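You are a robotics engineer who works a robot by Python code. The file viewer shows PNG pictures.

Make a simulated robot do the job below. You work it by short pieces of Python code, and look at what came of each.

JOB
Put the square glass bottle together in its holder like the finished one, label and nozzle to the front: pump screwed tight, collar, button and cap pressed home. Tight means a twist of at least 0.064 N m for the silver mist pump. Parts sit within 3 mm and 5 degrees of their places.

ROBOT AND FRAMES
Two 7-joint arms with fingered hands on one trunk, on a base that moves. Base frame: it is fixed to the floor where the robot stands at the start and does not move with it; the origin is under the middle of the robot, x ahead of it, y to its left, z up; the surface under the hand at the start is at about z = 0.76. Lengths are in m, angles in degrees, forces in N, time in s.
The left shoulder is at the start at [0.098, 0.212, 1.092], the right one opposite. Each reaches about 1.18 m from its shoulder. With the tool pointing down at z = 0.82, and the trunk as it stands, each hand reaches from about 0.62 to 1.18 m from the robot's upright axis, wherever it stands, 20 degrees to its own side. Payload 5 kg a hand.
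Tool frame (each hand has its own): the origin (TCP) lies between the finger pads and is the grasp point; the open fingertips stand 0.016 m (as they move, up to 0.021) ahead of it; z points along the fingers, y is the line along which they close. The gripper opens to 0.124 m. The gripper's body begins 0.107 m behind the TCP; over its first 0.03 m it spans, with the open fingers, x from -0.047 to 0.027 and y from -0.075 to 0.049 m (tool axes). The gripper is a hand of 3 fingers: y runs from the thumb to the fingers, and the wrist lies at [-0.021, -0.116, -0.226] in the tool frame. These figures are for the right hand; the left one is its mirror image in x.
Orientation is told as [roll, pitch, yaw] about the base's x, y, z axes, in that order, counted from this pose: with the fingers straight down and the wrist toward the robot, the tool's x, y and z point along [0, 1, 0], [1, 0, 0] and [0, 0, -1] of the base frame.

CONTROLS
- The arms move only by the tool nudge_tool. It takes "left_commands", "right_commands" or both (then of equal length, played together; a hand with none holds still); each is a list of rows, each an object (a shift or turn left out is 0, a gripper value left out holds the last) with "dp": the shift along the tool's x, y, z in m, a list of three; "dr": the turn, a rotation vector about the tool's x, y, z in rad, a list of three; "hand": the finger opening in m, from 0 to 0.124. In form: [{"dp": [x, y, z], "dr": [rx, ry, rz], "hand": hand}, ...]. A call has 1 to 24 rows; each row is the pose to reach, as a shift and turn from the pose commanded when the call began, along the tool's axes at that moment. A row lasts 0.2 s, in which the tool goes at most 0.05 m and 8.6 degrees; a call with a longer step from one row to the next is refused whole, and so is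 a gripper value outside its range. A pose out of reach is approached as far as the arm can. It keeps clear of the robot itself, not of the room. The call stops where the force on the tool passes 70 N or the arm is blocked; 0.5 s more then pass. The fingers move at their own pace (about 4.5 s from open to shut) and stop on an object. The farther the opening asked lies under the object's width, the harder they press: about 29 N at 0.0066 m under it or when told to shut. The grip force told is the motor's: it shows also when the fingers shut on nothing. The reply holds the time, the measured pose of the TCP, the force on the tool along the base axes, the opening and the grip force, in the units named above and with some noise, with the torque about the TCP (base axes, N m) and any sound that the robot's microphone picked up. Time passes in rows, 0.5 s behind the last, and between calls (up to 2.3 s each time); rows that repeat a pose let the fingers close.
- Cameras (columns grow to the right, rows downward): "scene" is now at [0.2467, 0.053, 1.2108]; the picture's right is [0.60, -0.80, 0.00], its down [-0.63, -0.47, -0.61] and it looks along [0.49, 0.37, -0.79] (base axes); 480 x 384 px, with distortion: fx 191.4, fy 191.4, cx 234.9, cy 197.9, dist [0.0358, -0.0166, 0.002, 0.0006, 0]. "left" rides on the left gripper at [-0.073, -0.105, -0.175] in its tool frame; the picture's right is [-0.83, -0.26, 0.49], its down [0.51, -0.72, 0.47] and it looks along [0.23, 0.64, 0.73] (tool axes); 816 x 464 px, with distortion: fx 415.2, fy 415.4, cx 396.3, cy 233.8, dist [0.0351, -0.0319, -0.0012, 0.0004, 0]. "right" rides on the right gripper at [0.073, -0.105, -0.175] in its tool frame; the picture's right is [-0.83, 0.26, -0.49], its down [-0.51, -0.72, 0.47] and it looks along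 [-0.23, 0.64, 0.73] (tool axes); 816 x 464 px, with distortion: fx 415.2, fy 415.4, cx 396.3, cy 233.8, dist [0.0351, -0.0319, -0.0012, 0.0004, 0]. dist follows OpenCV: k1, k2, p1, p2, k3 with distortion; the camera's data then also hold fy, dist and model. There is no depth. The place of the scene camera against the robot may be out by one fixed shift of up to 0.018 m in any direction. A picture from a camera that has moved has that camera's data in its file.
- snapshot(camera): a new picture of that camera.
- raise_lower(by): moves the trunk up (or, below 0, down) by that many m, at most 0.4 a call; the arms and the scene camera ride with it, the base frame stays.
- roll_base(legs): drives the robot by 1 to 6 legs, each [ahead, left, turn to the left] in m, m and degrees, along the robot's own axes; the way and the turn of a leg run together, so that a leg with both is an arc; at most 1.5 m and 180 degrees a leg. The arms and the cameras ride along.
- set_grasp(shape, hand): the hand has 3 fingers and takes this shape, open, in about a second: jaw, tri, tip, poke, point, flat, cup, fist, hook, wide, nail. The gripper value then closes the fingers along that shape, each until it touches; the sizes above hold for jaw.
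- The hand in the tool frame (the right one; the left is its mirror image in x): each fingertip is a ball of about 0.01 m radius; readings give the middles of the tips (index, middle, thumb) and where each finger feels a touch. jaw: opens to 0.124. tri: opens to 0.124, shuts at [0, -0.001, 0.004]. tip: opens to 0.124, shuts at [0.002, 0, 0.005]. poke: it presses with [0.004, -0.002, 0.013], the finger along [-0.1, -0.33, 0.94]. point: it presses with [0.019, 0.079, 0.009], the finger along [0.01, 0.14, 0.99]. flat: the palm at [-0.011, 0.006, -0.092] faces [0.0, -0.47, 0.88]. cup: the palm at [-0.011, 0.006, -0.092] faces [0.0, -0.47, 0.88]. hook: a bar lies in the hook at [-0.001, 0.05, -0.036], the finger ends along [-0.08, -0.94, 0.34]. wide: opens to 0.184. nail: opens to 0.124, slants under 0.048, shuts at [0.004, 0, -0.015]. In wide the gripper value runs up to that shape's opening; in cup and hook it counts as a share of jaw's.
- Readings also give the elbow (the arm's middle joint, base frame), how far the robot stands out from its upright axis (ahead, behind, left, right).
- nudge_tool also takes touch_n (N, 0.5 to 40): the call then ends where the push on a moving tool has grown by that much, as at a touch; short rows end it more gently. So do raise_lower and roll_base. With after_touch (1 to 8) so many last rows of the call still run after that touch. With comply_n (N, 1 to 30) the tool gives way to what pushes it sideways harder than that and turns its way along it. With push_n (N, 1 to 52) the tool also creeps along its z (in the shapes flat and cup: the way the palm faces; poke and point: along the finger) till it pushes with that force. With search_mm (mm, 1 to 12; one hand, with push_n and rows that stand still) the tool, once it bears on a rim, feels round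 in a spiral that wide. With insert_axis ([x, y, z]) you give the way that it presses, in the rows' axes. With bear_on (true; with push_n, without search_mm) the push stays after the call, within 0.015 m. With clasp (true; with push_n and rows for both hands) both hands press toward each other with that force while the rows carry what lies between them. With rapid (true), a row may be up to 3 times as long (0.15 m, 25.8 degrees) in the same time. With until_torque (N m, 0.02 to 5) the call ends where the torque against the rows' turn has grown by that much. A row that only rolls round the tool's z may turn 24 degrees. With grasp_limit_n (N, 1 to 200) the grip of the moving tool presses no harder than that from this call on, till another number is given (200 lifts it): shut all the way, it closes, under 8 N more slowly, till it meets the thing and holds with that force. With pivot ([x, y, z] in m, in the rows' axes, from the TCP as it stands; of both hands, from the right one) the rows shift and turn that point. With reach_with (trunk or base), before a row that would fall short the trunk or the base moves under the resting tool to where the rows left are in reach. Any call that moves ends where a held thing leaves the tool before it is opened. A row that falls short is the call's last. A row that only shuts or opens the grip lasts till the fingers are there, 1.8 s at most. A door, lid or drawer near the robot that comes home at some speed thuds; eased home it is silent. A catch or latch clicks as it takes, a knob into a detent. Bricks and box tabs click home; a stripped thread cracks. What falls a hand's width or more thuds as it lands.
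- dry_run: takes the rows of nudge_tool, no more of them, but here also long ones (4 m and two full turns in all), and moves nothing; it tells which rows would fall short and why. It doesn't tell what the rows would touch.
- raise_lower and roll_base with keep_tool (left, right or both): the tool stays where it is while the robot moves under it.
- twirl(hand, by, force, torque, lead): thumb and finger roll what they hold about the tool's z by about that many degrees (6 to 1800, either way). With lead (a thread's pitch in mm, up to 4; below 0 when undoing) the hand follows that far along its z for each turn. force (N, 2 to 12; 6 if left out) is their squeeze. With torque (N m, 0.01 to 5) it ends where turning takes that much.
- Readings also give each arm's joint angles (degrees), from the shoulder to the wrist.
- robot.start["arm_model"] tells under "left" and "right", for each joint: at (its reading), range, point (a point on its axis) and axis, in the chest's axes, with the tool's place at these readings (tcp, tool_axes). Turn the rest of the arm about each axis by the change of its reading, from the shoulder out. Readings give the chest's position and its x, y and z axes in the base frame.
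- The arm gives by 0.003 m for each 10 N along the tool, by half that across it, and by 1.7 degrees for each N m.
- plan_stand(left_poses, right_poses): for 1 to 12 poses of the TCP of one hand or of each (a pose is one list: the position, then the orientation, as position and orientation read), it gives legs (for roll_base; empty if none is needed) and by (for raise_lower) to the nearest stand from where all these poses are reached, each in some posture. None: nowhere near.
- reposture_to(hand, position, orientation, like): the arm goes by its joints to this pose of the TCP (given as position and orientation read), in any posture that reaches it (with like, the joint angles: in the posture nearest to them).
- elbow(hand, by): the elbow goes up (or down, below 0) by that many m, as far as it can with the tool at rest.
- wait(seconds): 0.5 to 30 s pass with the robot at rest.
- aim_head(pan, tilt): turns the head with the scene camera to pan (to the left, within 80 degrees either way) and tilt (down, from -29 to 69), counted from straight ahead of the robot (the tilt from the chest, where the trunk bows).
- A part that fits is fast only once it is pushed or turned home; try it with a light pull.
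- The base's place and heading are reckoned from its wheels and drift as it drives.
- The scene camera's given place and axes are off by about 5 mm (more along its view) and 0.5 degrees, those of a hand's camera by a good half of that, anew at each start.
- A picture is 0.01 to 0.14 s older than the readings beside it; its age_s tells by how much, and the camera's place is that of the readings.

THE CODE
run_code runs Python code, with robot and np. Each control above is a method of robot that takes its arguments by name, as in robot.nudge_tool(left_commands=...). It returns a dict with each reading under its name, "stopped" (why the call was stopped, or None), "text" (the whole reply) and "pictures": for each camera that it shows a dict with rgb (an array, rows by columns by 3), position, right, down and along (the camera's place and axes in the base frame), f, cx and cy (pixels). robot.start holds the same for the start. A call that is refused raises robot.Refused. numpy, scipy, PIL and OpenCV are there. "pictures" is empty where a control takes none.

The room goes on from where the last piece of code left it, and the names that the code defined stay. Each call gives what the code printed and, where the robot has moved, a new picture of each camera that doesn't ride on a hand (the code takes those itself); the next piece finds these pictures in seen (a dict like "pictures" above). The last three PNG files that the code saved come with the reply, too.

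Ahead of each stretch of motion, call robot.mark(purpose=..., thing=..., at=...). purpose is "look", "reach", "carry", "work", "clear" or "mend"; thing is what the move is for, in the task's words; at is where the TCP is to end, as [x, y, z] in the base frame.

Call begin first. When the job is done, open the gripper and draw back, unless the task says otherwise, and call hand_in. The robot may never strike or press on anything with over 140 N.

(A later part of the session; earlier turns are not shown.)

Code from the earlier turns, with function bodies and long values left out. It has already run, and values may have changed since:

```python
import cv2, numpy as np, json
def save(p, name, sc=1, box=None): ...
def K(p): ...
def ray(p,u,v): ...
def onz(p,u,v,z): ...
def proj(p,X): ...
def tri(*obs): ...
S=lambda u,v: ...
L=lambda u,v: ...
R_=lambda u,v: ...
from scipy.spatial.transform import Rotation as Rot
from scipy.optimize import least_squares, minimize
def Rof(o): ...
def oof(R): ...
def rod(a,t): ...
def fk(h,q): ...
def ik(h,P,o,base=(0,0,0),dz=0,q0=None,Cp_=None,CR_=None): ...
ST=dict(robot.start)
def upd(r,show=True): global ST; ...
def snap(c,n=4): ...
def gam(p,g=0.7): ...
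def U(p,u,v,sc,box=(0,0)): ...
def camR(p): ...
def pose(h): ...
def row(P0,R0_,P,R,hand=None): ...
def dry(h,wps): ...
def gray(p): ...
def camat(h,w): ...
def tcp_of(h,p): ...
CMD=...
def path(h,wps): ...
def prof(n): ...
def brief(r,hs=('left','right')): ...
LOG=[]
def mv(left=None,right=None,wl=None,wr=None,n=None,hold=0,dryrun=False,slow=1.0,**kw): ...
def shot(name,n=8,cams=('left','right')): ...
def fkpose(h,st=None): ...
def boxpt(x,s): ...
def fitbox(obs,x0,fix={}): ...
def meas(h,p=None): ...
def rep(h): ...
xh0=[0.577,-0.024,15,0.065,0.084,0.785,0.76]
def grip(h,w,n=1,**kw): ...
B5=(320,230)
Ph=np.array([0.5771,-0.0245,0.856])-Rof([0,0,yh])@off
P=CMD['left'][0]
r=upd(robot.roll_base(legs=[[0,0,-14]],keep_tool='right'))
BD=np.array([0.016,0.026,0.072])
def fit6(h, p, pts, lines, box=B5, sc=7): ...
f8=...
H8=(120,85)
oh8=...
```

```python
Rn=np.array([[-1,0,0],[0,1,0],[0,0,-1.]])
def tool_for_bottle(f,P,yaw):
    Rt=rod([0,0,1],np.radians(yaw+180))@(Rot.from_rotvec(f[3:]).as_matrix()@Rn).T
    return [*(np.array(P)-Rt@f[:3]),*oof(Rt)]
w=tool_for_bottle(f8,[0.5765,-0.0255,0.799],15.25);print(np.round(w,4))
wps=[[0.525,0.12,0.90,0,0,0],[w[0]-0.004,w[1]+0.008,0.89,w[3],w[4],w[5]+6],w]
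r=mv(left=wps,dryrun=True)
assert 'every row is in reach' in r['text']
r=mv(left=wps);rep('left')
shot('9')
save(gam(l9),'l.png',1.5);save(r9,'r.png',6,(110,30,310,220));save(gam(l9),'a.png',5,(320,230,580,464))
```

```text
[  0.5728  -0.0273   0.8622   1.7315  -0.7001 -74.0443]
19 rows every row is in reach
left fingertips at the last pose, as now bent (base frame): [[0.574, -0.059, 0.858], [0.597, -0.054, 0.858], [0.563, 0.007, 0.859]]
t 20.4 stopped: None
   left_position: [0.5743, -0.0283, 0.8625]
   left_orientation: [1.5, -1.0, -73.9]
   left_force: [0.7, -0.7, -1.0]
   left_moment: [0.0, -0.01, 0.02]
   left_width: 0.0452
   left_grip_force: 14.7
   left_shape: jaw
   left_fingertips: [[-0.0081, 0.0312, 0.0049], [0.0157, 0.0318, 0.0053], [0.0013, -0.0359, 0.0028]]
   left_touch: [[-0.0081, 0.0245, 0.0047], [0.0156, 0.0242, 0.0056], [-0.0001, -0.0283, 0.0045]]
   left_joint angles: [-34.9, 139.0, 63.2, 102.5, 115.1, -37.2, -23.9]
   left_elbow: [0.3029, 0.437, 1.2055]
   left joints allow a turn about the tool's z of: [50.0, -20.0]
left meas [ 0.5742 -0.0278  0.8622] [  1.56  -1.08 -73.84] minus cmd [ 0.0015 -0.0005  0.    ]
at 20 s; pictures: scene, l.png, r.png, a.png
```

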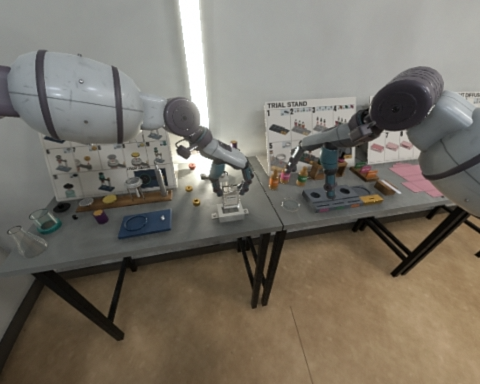

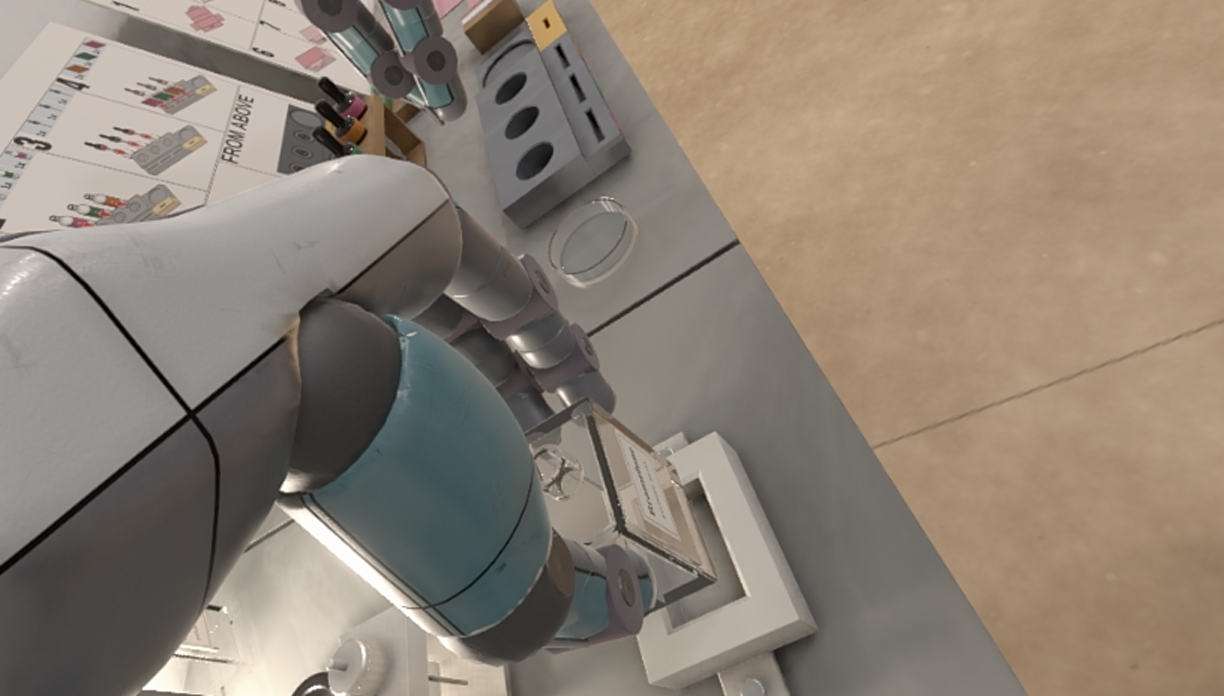

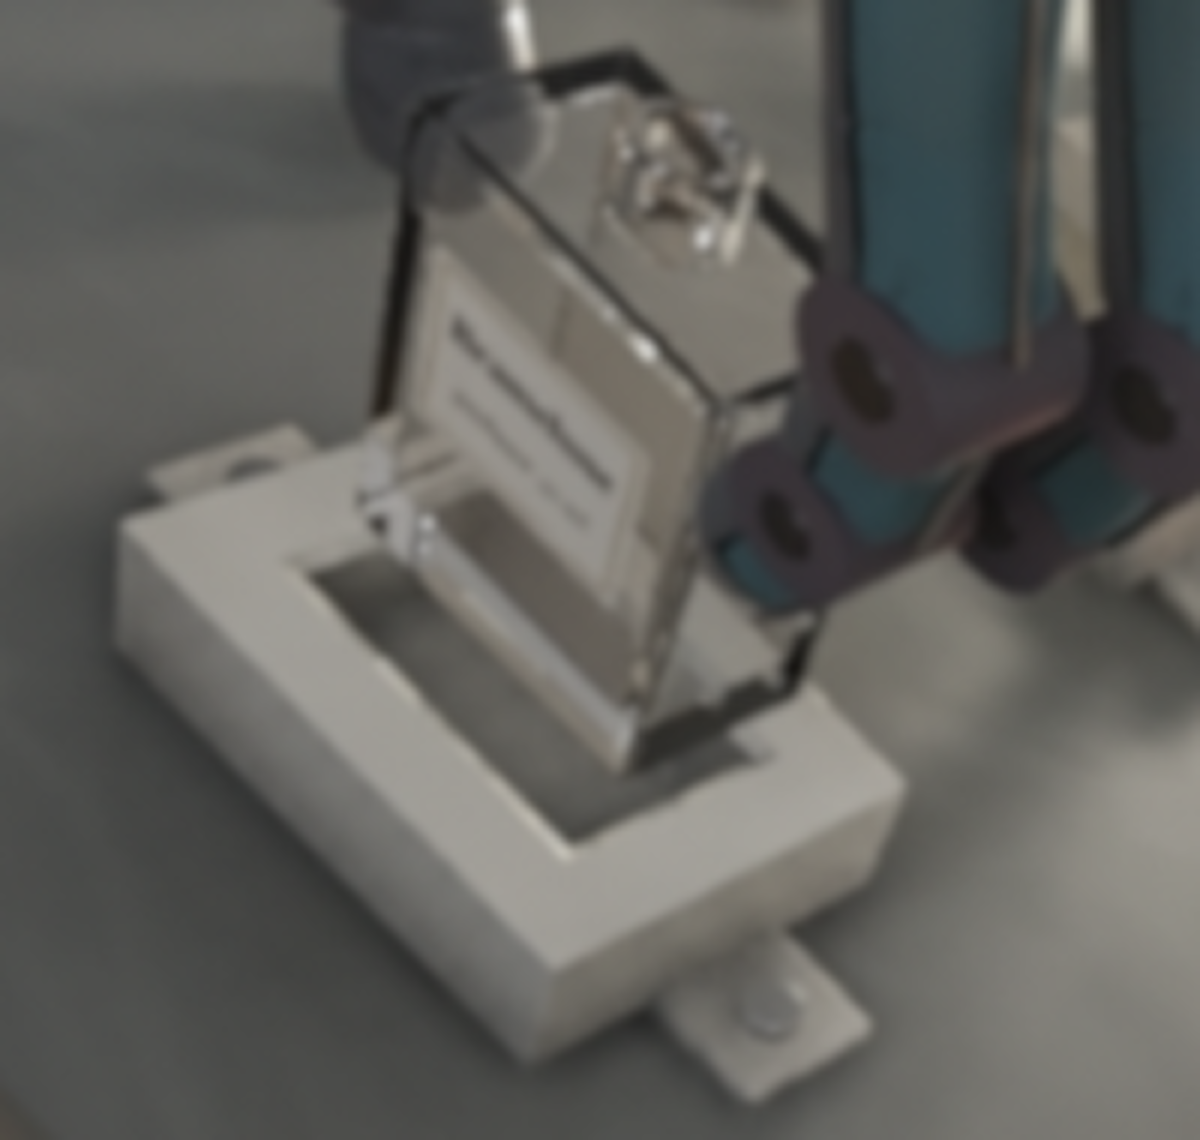

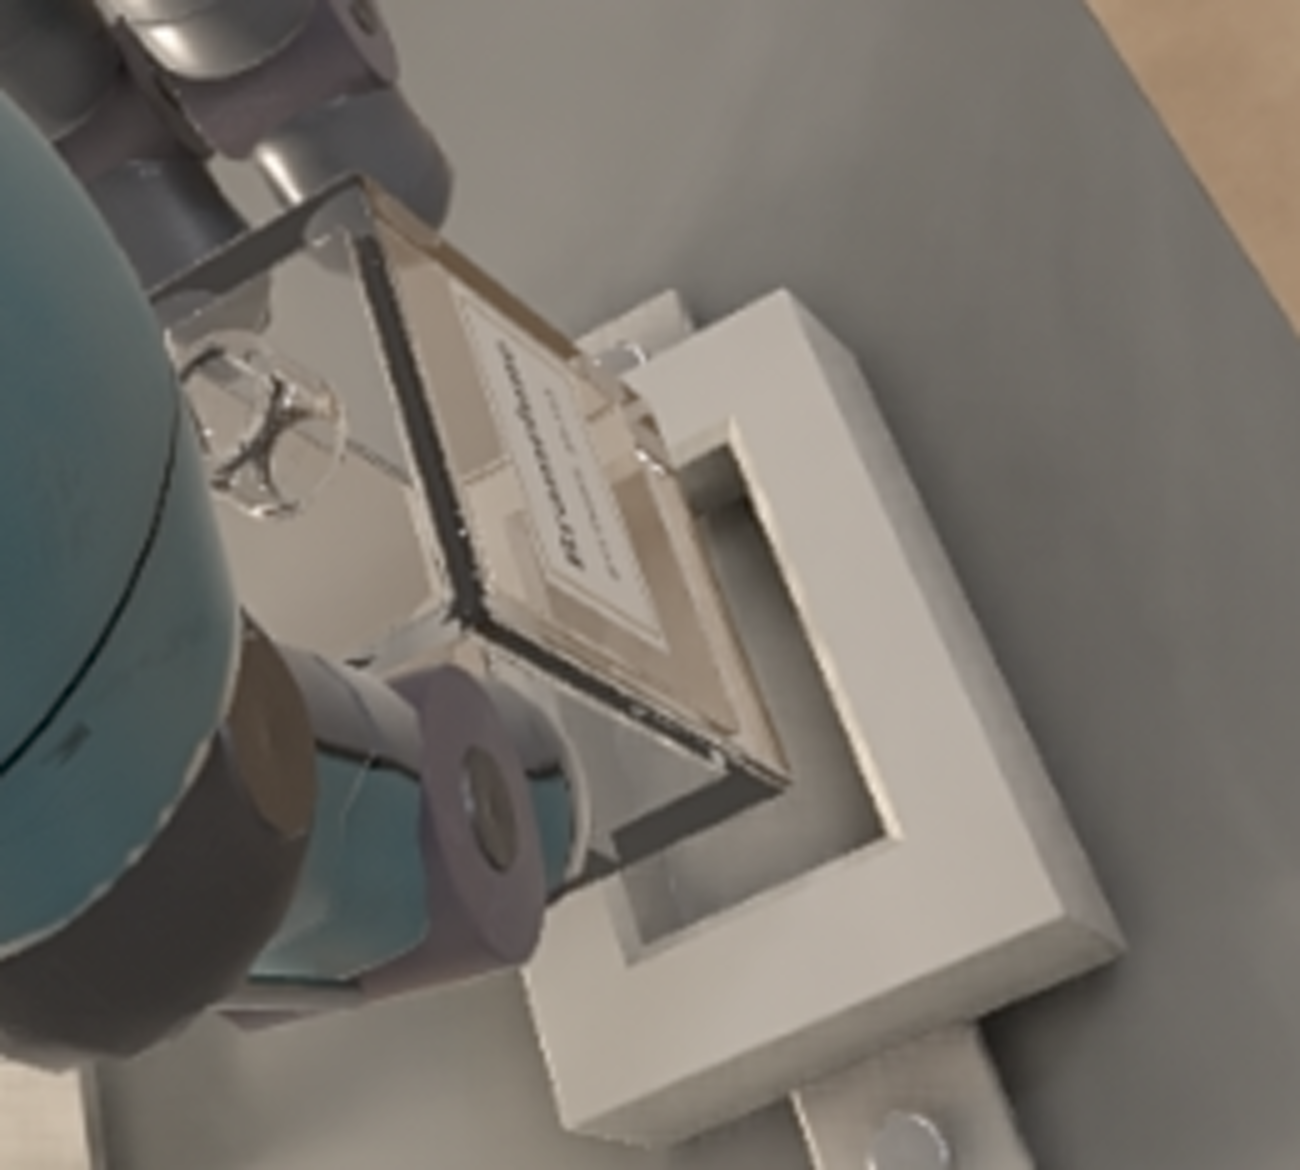

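```python
XH=np.array([0.5765,-0.0255,15.25,0.0642,0.084,0.787,0.76])
def shifted(p,x):
    q=dict(p);q['position']=p['position']+x[:3];Rm=Rot.from_rotvec(x[3:6]).as_matrix()
    for k in ('right','down','along'): q[k]=Rm@p[k]
    return q
def locate(p,obs,sp=0.003,sr=0.005,px=0.3):
    # obs: list of (3D point,(p,u,v))
    def res(x):
        q=shifted(p,x);return np.r_[np.concatenate([(proj(q,X)[0]-o[1:])/px for X,o in obs]),x[:3]/sp,x[3:]/sr]
    s=least_squares(res,np.zeros(6),x_scale=1e-3);print('cam shift',s.x[:3],np.degrees(s.x[3:]).round(2),'rms px',(np.sqrt(np.mean(s.fun[:-6]**2))*px).round(2))
    return shifted(p,s.x)
A9=(320,230);R9=(110,30)
ohl9=[((-1,-1,1),U(l9,785,285,5,A9)),((-1,-1,0),U(l9,855,350,5,A9)),((-1,1,1),U(l9,1066,913,5,A9)),((-1,1,0),U(l9,1129,949,5,A9)),((1,1,1),U(l9,562,1133,5,A9))]
fitbox(ohl9,xh0,{6:0.76})
ohr9=[((1,-1,1),U(r9,911,779,6,R9)),((-1,-1,1),U(r9,556,970,6,R9)),((-1,1,1),U(r9,119,519,6,R9)),((-1,1,0),U(r9,114,642,6,R9)),((-1,-1,0),U(r9,528,1067,6,R9)),((1,-1,0),U(r9,868,882,6,R9)),((1,1,1),U(r9,622,64,8,H8))]
cl=locate(l9,[(boxpt(XH,s),o) for s,o in ohl9]);cr=locate(r9,[(boxpt(XH,s),o) for s,o in ohr9])
obs=[((-1,-1,1),U(cl,361,168,5,A9)),((-1,1,1),U(cl,492,620,5,A9)),((-1,1,0),U(cl,796,785,5,A9)),((-1,-1,0),U(cl,645,400,5,A9)),
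     ((-1,1,1),U(cr,414,103,6,R9)),((1,1,1),U(cr,628,44,6,R9)),((-1,-1,1),U(cr,722,412,6,R9)),((-1,-1,0),U(cr,625,778,6,R9)),((1,-1,0),U(cr,797,692,6,R9))]
def fitw(obs,x0):
    X=lambda x,s:x[:3]+Rot.from_rotvec(x[3:]).as_matrix()@rod([0,0,1],np.radians(15.25))@(np.array(s)*BD)
    s=least_squares(lambda x:np.concatenate([proj(o[0],X(x,k))[0]-o[1:] for k,o in obs]),x0,x_scale=[1e-3]*3+[0.01]*3)
    print('bottom',s.x[:3],'rot',np.degrees(s.x[3:]).round(2),'top',X(s.x,(0,0,1)),'rms',np.sqrt(np.mean(s.fun**2)).round(2));return s.x
fw=fitw(obs,[0.5765,-0.0255,0.8,0,0,0]);fitw(obs[:4],fw);fitw(obs[4:],fw)
```

```text
[ 0.5746 -0.0232 14.9792  0.0655  0.085   0.7854  0.76  ] rms px 0.25
cam shift [ 0.0031 -0.0048 -0.0017] [0.25 0.03 0.25] rms px 0.47
cam shift [0.0005 0.0004 0.0028] [-0.17  0.23  0.02] rms px 0.28
bottom [ 0.5807 -0.0275  0.7992] rot [ 0.   -0.5   0.45] top [ 0.5801 -0.0275  0.8712] rms 1.07
bottom [ 0.5822 -0.029   0.7963] rot [-0.08 -0.47 -0.02] top [ 0.5816 -0.0289  0.8683] rms 0.28
bottom [ 0.585  -0.0205  0.7904] rot [-0.8   0.22  0.91] top [ 0.5852 -0.0195  0.8624] rms 0.25
at 20 s; pictures: none, as the robot has not moved
```

```python
def joint():
    def un(x):
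        xh=XH.copy();xh[3:6]=x[12:15];return shifted(l9,x[:6]),shifted(r9,x[6:12]),xh,x[15:18],x[18:24]
    def res(x):
        a,b,xh,bd,f=un(x);o=[]
        for s,q in ohl9:o.append(proj(a,boxpt(xh,s))[0]-q[1:])
        for s,q in ohr9[:-1]:o.append(proj(b,boxpt(xh,s))[0]-q[1:])
        for i,(s,q) in enumerate(obs):
            X=f[:3]+Rot.from_rotvec(f[3:]).as_matrix()@rod([0,0,1],np.radians(15.25))@(np.array(s)*bd)
            o.append(proj(a if i<4 else b,X)[0]-q[1:])
        return np.r_[np.concatenate(o)/0.3,x[0:3]/0.003,x[3:6]/0.005,x[6:9]/0.003,x[9:12]/0.005]
    s=least_squares(res,np.r_[np.zeros(12),XH[3:6],BD,fw],x_scale=1e-3)
    x=s.x;print(x[:3],np.degrees(x[3:6]),x[6:9],np.degrees(x[9:12]));print('holder',x[12:15],'bottle',x[15:18]*[2,2,1]);print('bottom',x[18:21],np.degrees(x[21:]),'rms',0.3*np.sqrt(np.mean(s.fun[:-12]**2)));return x
xj=joint()
```

```text
[ 0.0028 -0.0042 -0.0028] [ 0.0862 -0.0124  0.29  ] [-0.0034 -0.0011  0.0019] [ 0.0262 -0.2138 -0.1664]
holder [0.0646 0.084  0.7859] bottle [0.0308 0.0509 0.0704]
bottom [ 0.5799 -0.0276  0.7999] [-0.2412 -0.4996  0.1983] rms 0.3211553920833805
at 20 s; pictures: none, as the robot has not moved
```

```python
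P=CMD['left'][0]+[-0.0029,0.0019,0]
o=oof(Rot.from_rotvec(np.radians([0.2,0.45,-0.15])).as_matrix()@CMD['left'][1])
r=mv(left=[[P[0],P[1],P[2]-0.006,*o],[P[0],P[1],0.819,*o]],n=10,touch_n=4);rep('left')
shot('10')
save(r10,'r.png',6,(110,30,310,220));save(gam(l10),'a.png',5,(320,230,580,464))
```

```text
t 22.8 stopped: stopped in row 9 (left hand): the force on the tool changed by as much as was asked; the commanded pose now lies on the row's line, as far along as the tool got
   left_position: [0.5693, -0.0254, 0.8313]
   left_orientation: [1.2, -0.4, -74.4]
   left_force: [1.0, -0.8, -0.6]
   left_moment: [-0.04, -0.04, 0.0]
   left_width: 0.0456
   left_grip_force: 15.5
   left_shape: jaw
   left_fingertips: [[-0.0097, 0.0309, 0.0047], [0.0157, 0.0318, 0.0053], [0.0, -0.0357, 0.0028]]
   left_touch: [[-0.0093, 0.0237, 0.0052], [0.0163, 0.0232, 0.0036], [-0.0006, -0.0278, 0.0036]]
   left_joint angles: [-36.7, 139.1, 62.0, 102.8, 113.9, -35.6, -24.5]
   left_elbow: [0.3086, 0.4344, 1.1899]
   left joints allow a turn about the tool's z of: [50.0, -10.0]
   stopped in row 9 (left hand): the force on the tool changed by as much as was asked; the commanded pose now lies on the row's line, as far along as the tool got
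left meas [ 0.5693 -0.0253  0.8311] [  1.23  -0.53 -74.31] minus cmd [ 0.      0.0001 -0.0002]
at 23 s; pictures: scene, r.png, a.png
```

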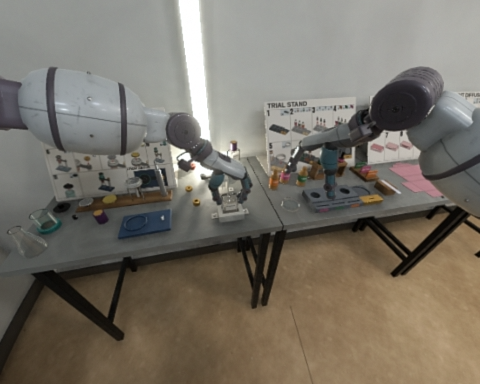

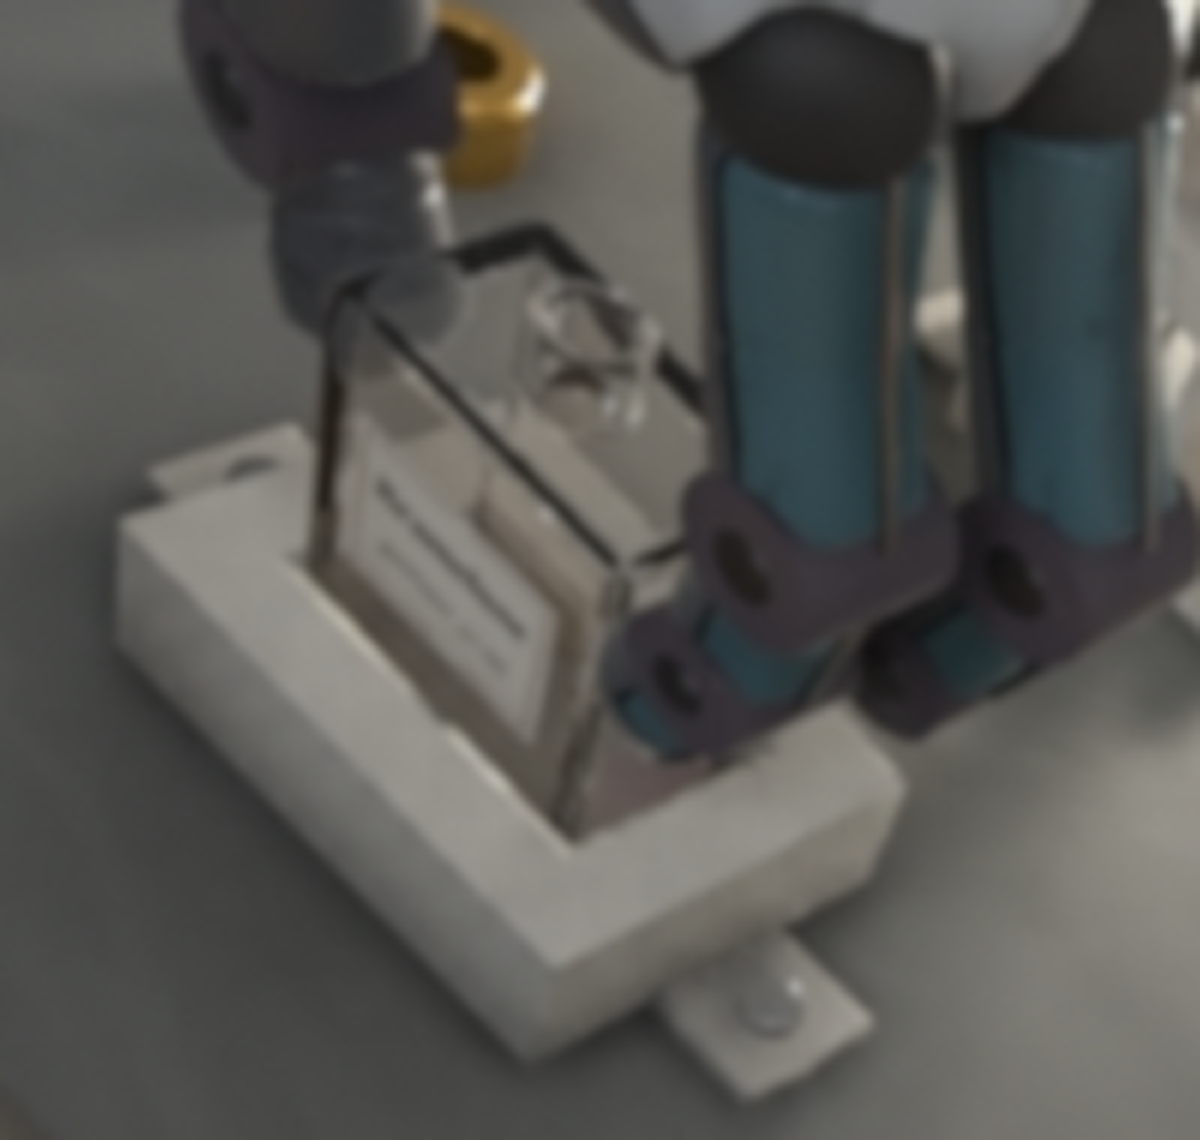

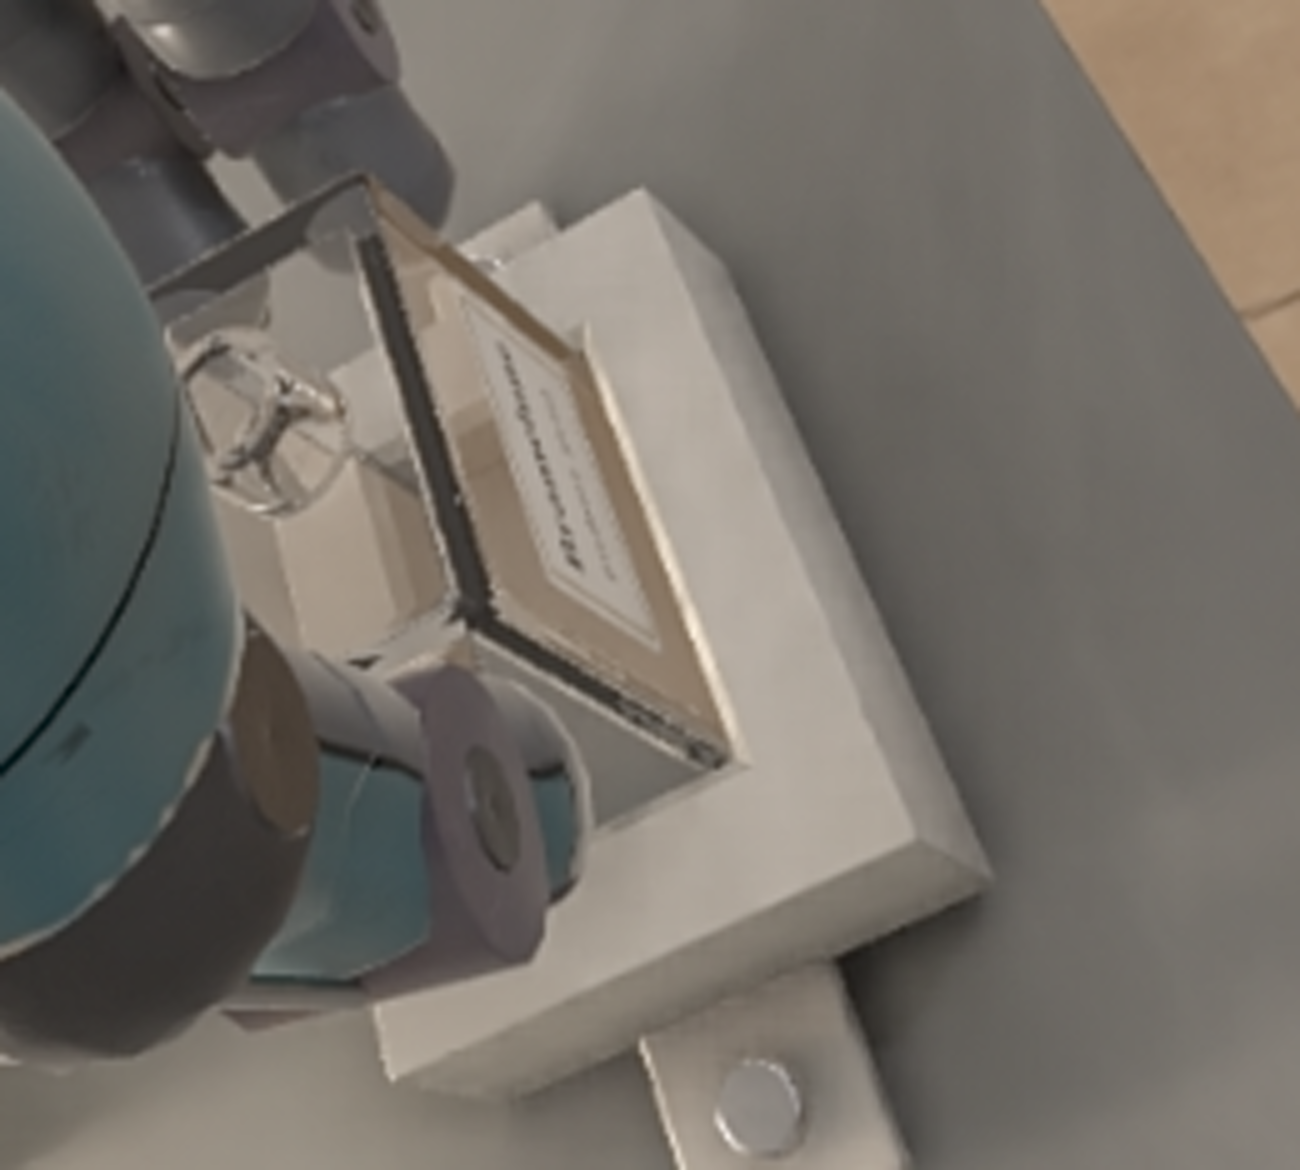

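```python
def rows(h,rs,**kw):
    r=upd(robot.nudge_tool(**{h+'_commands':rs},**kw),False)
    m=meas(h);Rc=CMD[h][1]@Rot.from_rotvec(rs[-1].get('dr',[0,0,0])).as_matrix()
    CMD[h]=(m[0],Rc if Rot.from_matrix(Rc.T@m[1]).magnitude()<0.012 else m[1])
    LOG.append((dict(ST),{k:(CMD[k][0].copy(),CMD[k][1].copy()) for k in CMD}));brief(r,(h,));rep(h);return r
r=rows('left',[{'dp':[0,0,0]}]*5,push_n=4)
```

```text
t 23.9 stopped: None
   left_position: [0.5693, -0.0254, 0.8309]
   left_orientation: [1.3, -0.5, -74.3]
   left_force: [2.3, 0.7, 2.4]
   left_mean force: [2.11, 0.13, 1.5]
   left_moment: [0.01, -0.07, 0.0]
   left_width: 0.0458
   left_grip_force: 16.0
   left_shape: jaw
   left_fingertips: [[-0.0097, 0.0309, 0.0047], [0.0156, 0.0319, 0.0034], [0.0, -0.0357, 0.0028]]
   left_touch: [[-0.0097, 0.0241, 0.0045], [0.0159, 0.0238, 0.0042], [0.0003, -0.0276, 0.0043]]
   left_joint angles: [-36.7, 139.1, 61.9, 102.8, 113.8, -35.5, -24.4]
   left_elbow: [0.3086, 0.4344, 1.1899]
   left joints allow a turn about the tool's z of: [50.0, -10.0]
left meas [ 0.5693 -0.0253  0.8307] [  1.32  -0.56 -74.25] minus cmd [0. 0. 0.]
at 24 s; pictures: scene
```

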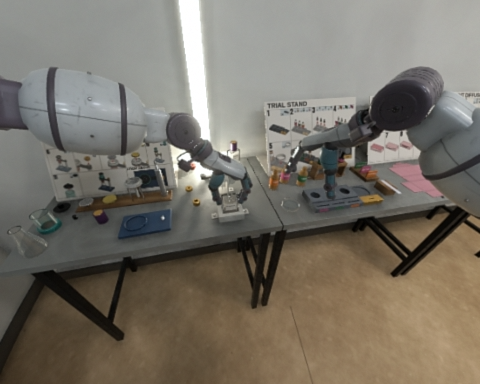

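```python
robot.mark(purpose='clear',thing='square glass bottle',at=[0.53,0.165,0.87])
r=grip('left',0.072)
shot('11')
save(r11,'r.png',6,(110,30,310,220));save(gam(l11),'a.png',5,(320,230,580,464))
base=ST['robot x, y, heading']
pts=[[0.5765,-0.0255,0.787],[0.5765,-0.0255,0.855],[0.5765,-0.0255,0.93],[0.705,0.015,0.84]]
for w in ([0.535,0.165,0.84,0,0,-20],[0.53,0.165,0.87,0,0,-20],[0.53,0.16,0.88,0,0,-30],[0.53,0.165,0.87,0,-10,-20]):
    c=camat('left',w);print(w,c['position'],(proj(c,pts)*1.5).round().tolist(),ik('left',w[:3],w[3:],base,0,ST['left_joint angles']))
for w in ([0.705,0.015,0.845,0,0,50],[0.705,0.015,0.845,0,0,65],[0.5765,-0.0255,0.94,0,0,65],[0.5765,-0.0255,0.86,0,0,65]):
    print(w,ik('right',w[:3],w[3:],base,0,ST['right_joint angles']))
```

```text
t 26.1 stopped: None
   left_position: [0.5693, -0.0254, 0.831]
   left_orientation: [1.2, -0.5, -74.4]
   left_force: [-0.2, 0.3, -0.4]
   left_mean force: [0.72, 0.03, 0.56]
   left_moment: [-0.01, 0.0, -0.01]
   left_width: 0.0699
   left_grip_force: 0.0
   left_shape: jaw
   left_fingertips: [[-0.0096, 0.0453, 0.0054], [0.0157, 0.0448, 0.0048], [-0.0009, -0.0472, 0.0042]]
   left_joint angles: [-36.7, 139.2, 62.0, 102.7, 114.0, -35.6, -24.5]
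   left_elbow: [0.3086, 0.4344, 1.1899]
   left joints allow a turn about the tool's z of: [50.0, -10.0]
[0.535, 0.165, 0.84, 0, 0, -20] [0.4118 0.1324 1.015 ] [[896.0, 147.0], [870.0, 15.0], [823.0, -216.0], [617.0, 62.0]] (array([-37., 115.,  66., 122.,  64., -52.,  50.]), np.float64(21.9), np.float64(0.0), array([0.17, 0.57, 1.15]))
[0.53, 0.165, 0.87, 0, 0, -20] [0.4068 0.1324 1.045 ] [[895.0, 188.0], [872.0, 77.0], [833.0, -110.0], [636.0, 104.0]] (array([-33., 115.,  65., 123.,  67., -53.,  48.]), np.float64(21.0), np.float64(0.0), array([0.16, 0.57, 1.16]))
[0.53, 0.16, 0.88, 0, 0, -30] [0.403  0.1493 1.055 ] [[826.0, 203.0], [793.0, 106.0], [740.0, -51.0], [579.0, 153.0]] (array([-29., 115.,  62., 121.,  76., -48.,  34.]), np.float64(23.1), np.float64(0.0), array([0.16, 0.57, 1.17]))
[0.53, 0.165, 0.87, 0, -10, -20] [0.3797 0.1422 1.0242] [[919.0, 230.0], [885.0, 117.0], [832.0, -59.0], [668.0, 158.0]] (array([  5., 159.,  -1., 128., 157.,  22., -12.]), np.float64(-11.7), np.float64(0.04), array([0.19, 0.33, 1.46]))
[0.705, 0.015, 0.845, 0, 0, 50] (array([106.,  18., -60.,  79.,  65., -71.,   0.]), np.float64(40.5), np.float64(0.0), array([ 0.35, -0.39,  0.95]))
[0.705, 0.015, 0.845, 0, 0, 65] (array([106.,  16., -58.,  74.,  75., -73., -19.]), np.float64(38.7), np.float64(0.0), array([ 0.36, -0.38,  0.95]))
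[0.5765, -0.0255, 0.94, 0, 0, 65] (array([107.,  27., -55.,  99.,  78., -81.,  -3.]), np.float64(34.3), np.float64(0.0), array([ 0.33, -0.47,  0.97]))
[0.5765, -0.0255, 0.86, 0, 0, 65] (array([101.,  28., -57., 100.,  74., -76.,  -5.]), np.float64(39.4), np.float64(0.0), array([ 0.31, -0.48,  0.93]))
at 26 s; pictures: scene, r.png, a.png
```

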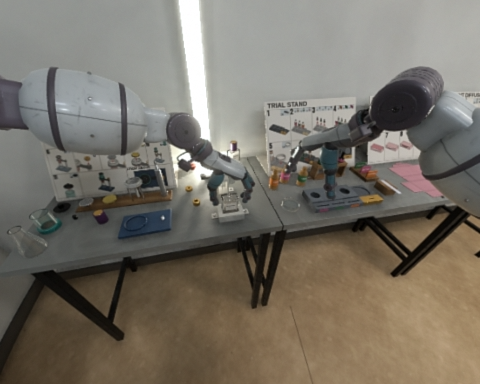

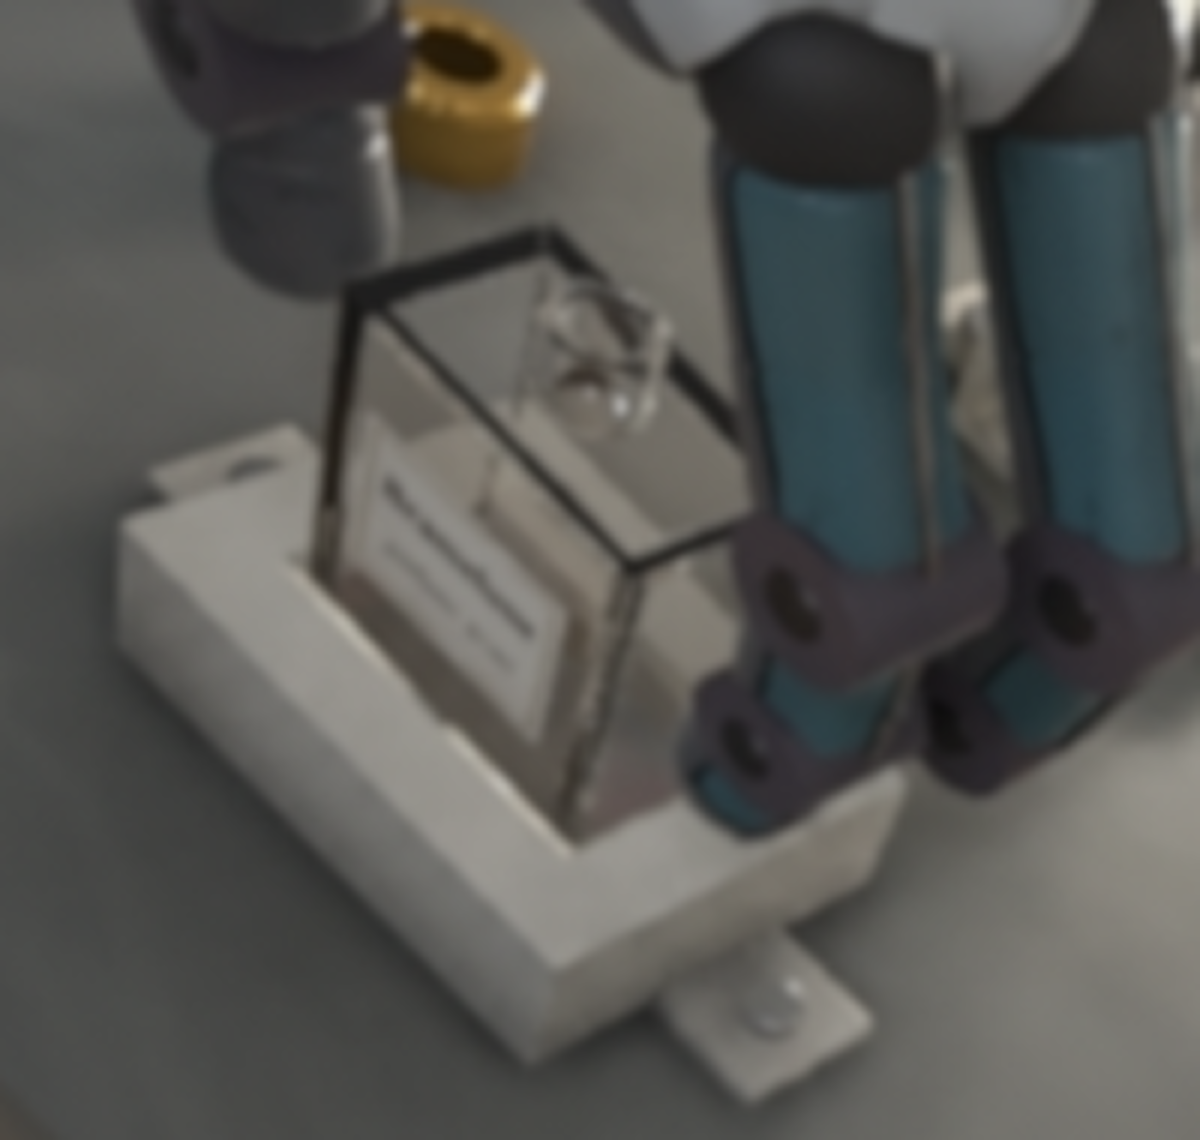

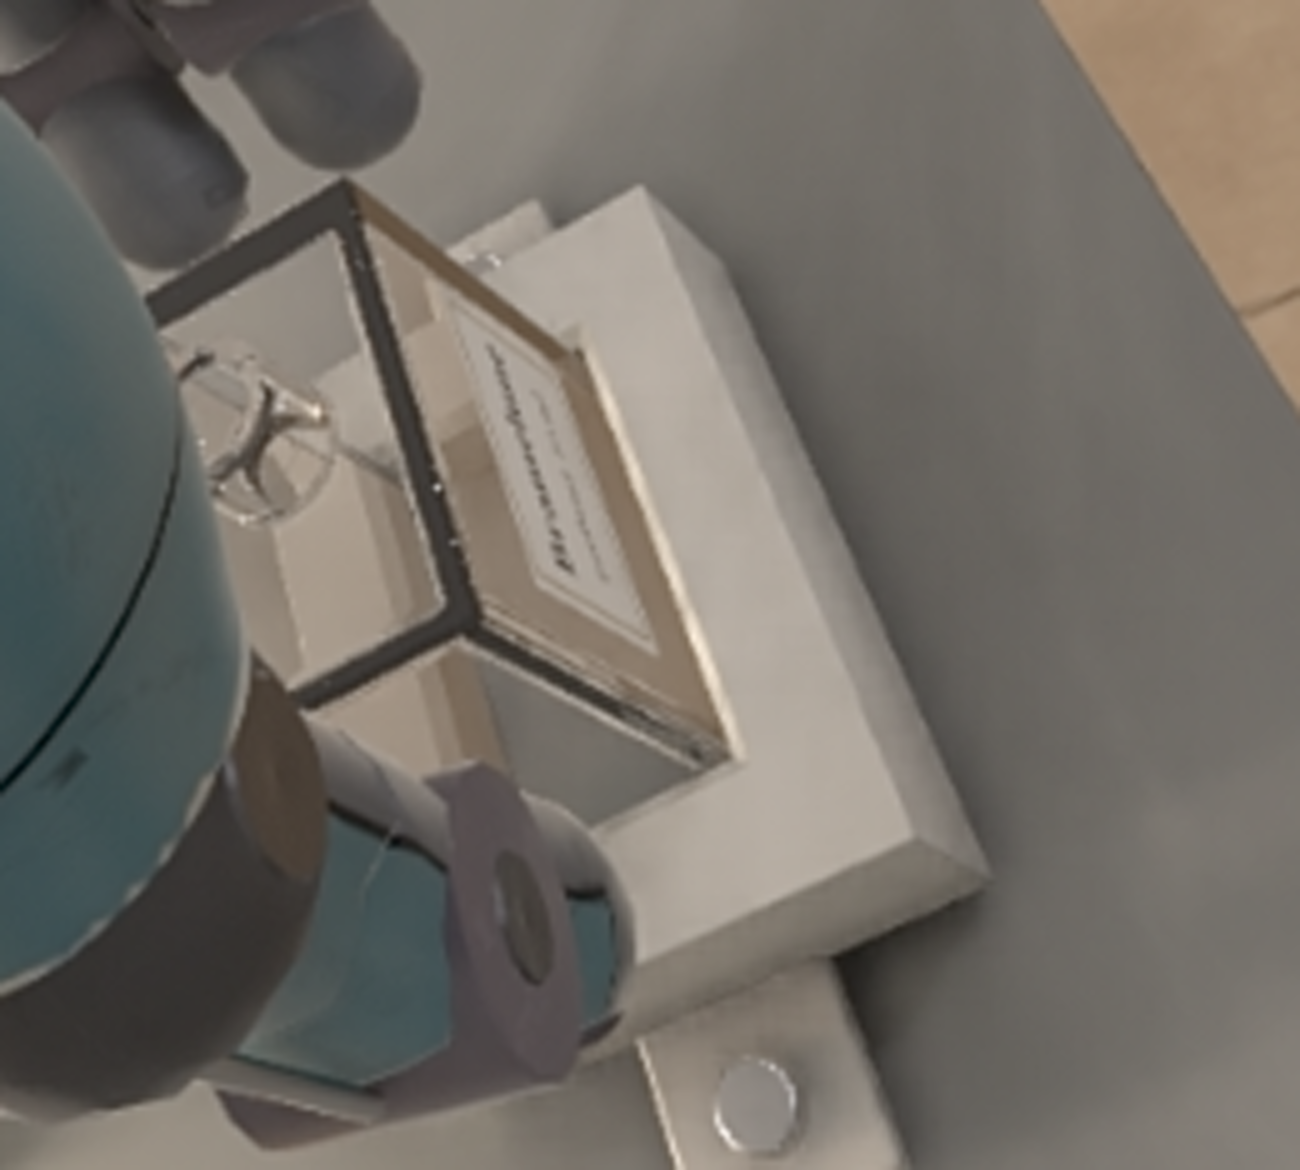

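```python
robot.mark(purpose='reach',thing='silver mist pump',at=[0.705,0.014,0.845])
r=upd(robot.set_grasp(shape='tip',hand='right'),False);brief(r,('right',))
P=CMD['left'][0];o=oof(CMD['left'][1])
a=dict(left=[[P[0],P[1],0.885,*o],[0.53,0.16,0.88,0,0,-28]],right=[[0.625,-0.215,0.92,0,0,40],[0.705,0.014,0.88,0,0,55]],wr=0.042,wl=0.04)
r=mv(**a,dryrun=True);assert 'every row is in reach' in r['text']
r=mv(**a,n=11);rep('left');rep('right')
shot('13')
save(gam(l13),'l.png',1.5);save(r13,'r.png',1.5)
```

```text
t 27.0 stopped: None
   right_position: [0.5586, -0.2454, 0.9219]
   right_orientation: [-0.1, 0.2, 34.6]
   right_force: [0.0, 0.4, 0.3]
   right_moment: [0.0, 0.01, -0.03]
   right_width: 0.116
   right_grip_force: 0.2
   right_shape: tip
   right_fingertips: [[0.0007, 0.0703, 0.0031], [-0.0129, -0.003, -0.0523], [0.0, -0.0723, 0.002]]
   right_joint angles: [99.8, 50.6, -49.2, 112.5, 71.0, -79.0, 16.1]
   right_elbow: [0.1976, -0.6279, 0.9704]
9 rows every row is in reach
left fingertips at the last pose, as now bent (base frame): [[0.565, 0.131, 0.873], [0.578, 0.152, 0.873], [0.488, 0.182, 0.874]]
right fingertips at the last pose, as now bent (base frame): [[0.746, 0.072, 0.878], [0.715, 0.003, 0.934], [0.664, -0.045, 0.879]]
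t 29.8 stopped: None
   left_position: [0.5303, 0.1591, 0.8774]
   left_orientation: [0.0, -0.2, -28.1]
   left_force: [-0.3, 0.3, 0.0]
   left_moment: [0.0, 0.01, -0.01]
   left_width: 0.0403
   left_grip_force: 0.0
   left_shape: jaw
   left_fingertips: [[-0.0096, 0.0294, 0.005], [0.0154, 0.0291, 0.0053], [0.0001, -0.0298, 0.0028]]
   left_joint angles: [-12.7, 121.4, 40.7, 121.0, 76.9, -37.7, 40.7]
   left_elbow: [0.1611, 0.5496, 1.2489]
   right_position: [0.7039, 0.0122, 0.882]
   right_orientation: [-0.1, 0.1, 55.2]
   right_force: [-0.3, -0.7, 1.0]
   right_moment: [0.03, -0.01, -0.03]
   right_width: 0.0439
   right_grip_force: 0.1
   right_shape: tip
   right_fingertips: [[0.0014, 0.0297, 0.0055], [-0.0139, -0.0054, -0.0563], [0.0011, -0.0327, 0.0033]]
   right_joint angles: [107.9, 16.8, -58.2, 77.2, 69.8, -73.8, -6.0]
   right_elbow: [0.3577, -0.3896, 0.9681]
   left joints allow a turn about the tool's z of: [200.0, -140.0]
   right joints allow a turn about the tool's z of: [170.0, -80.0]
left meas [0.5303 0.1599 0.8782] [  0.01  -0.26 -28.14] minus cmd [ 0.0003 -0.0001 -0.0018]
right meas [0.7044 0.0123 0.8822] [-0.05  0.08 55.21] minus cmd [-0.0006 -0.0017  0.0022]
at 30 s; pictures: scene, l.png, r.png
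```

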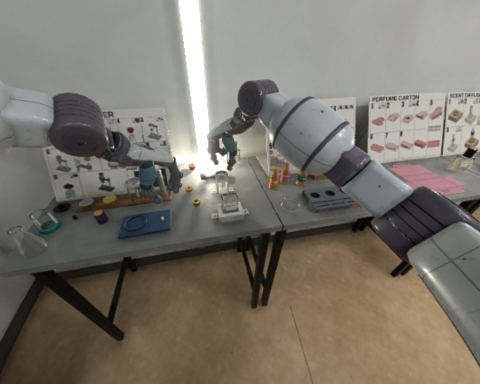

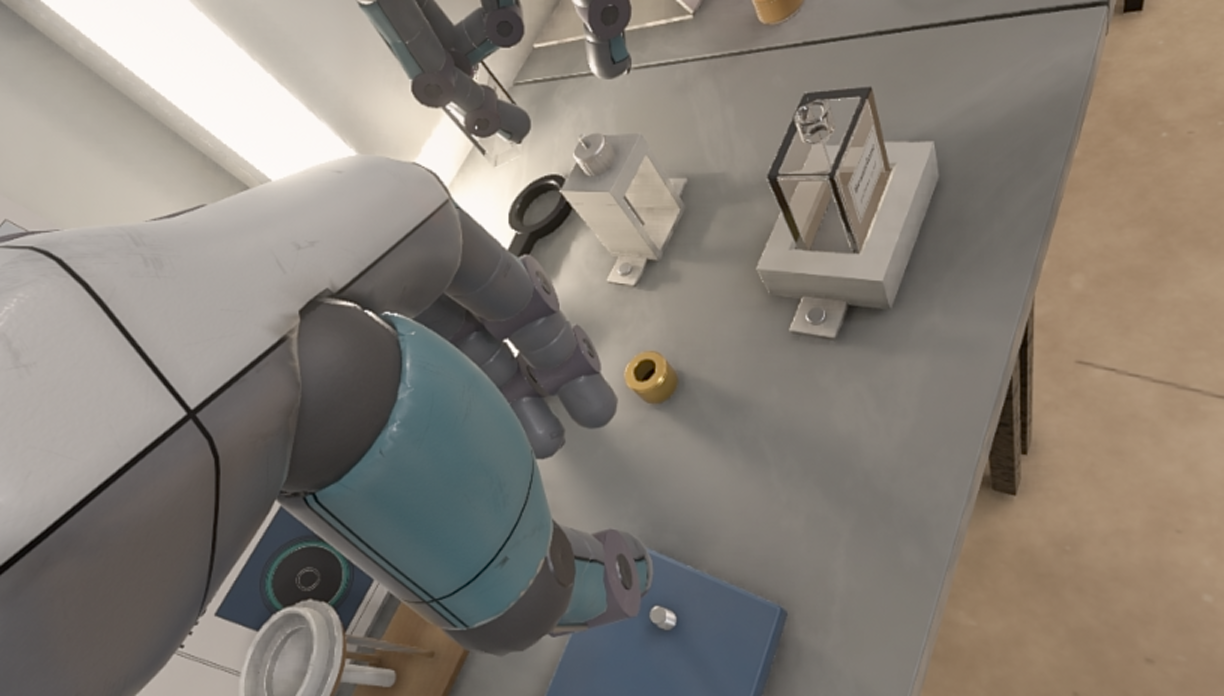

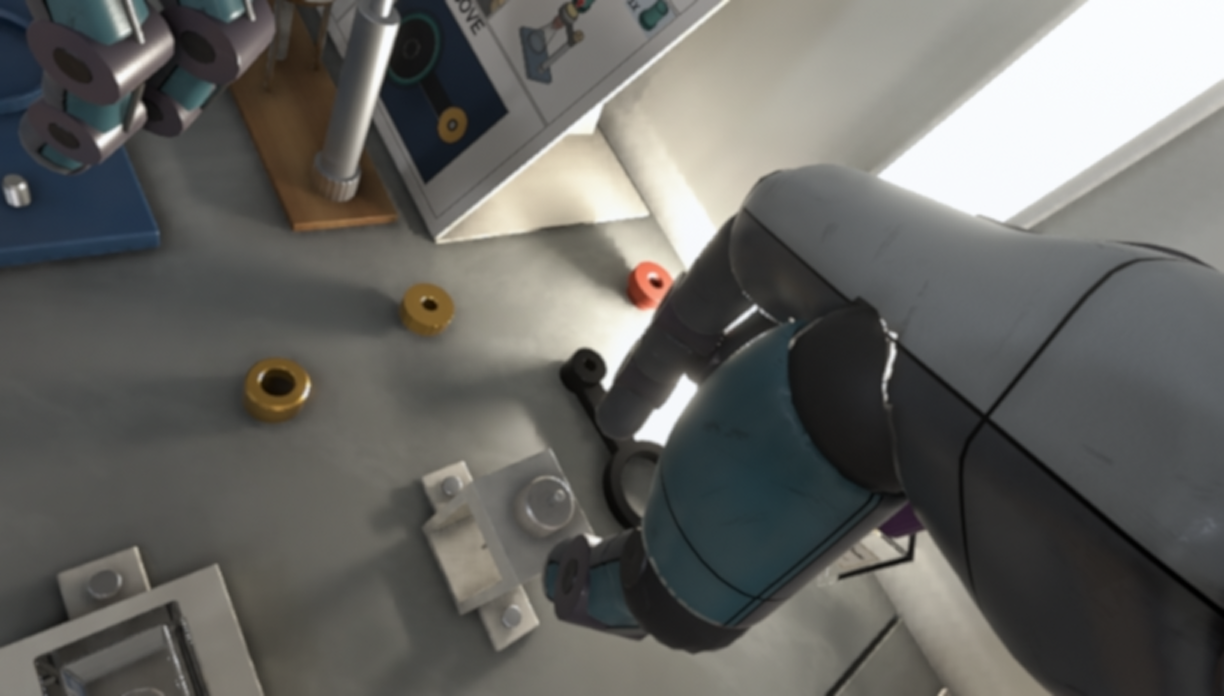

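```python
save(l13,'a.png',7,(290,10,480,200))
save(gam(l13,0.85),'b.png',7,(480,45,650,235))
save(gam(r13,0.8),'c.png',8,(270,255,430,440))
```

```text
at 30 s; pictures: a.png, b.png, c.png
```

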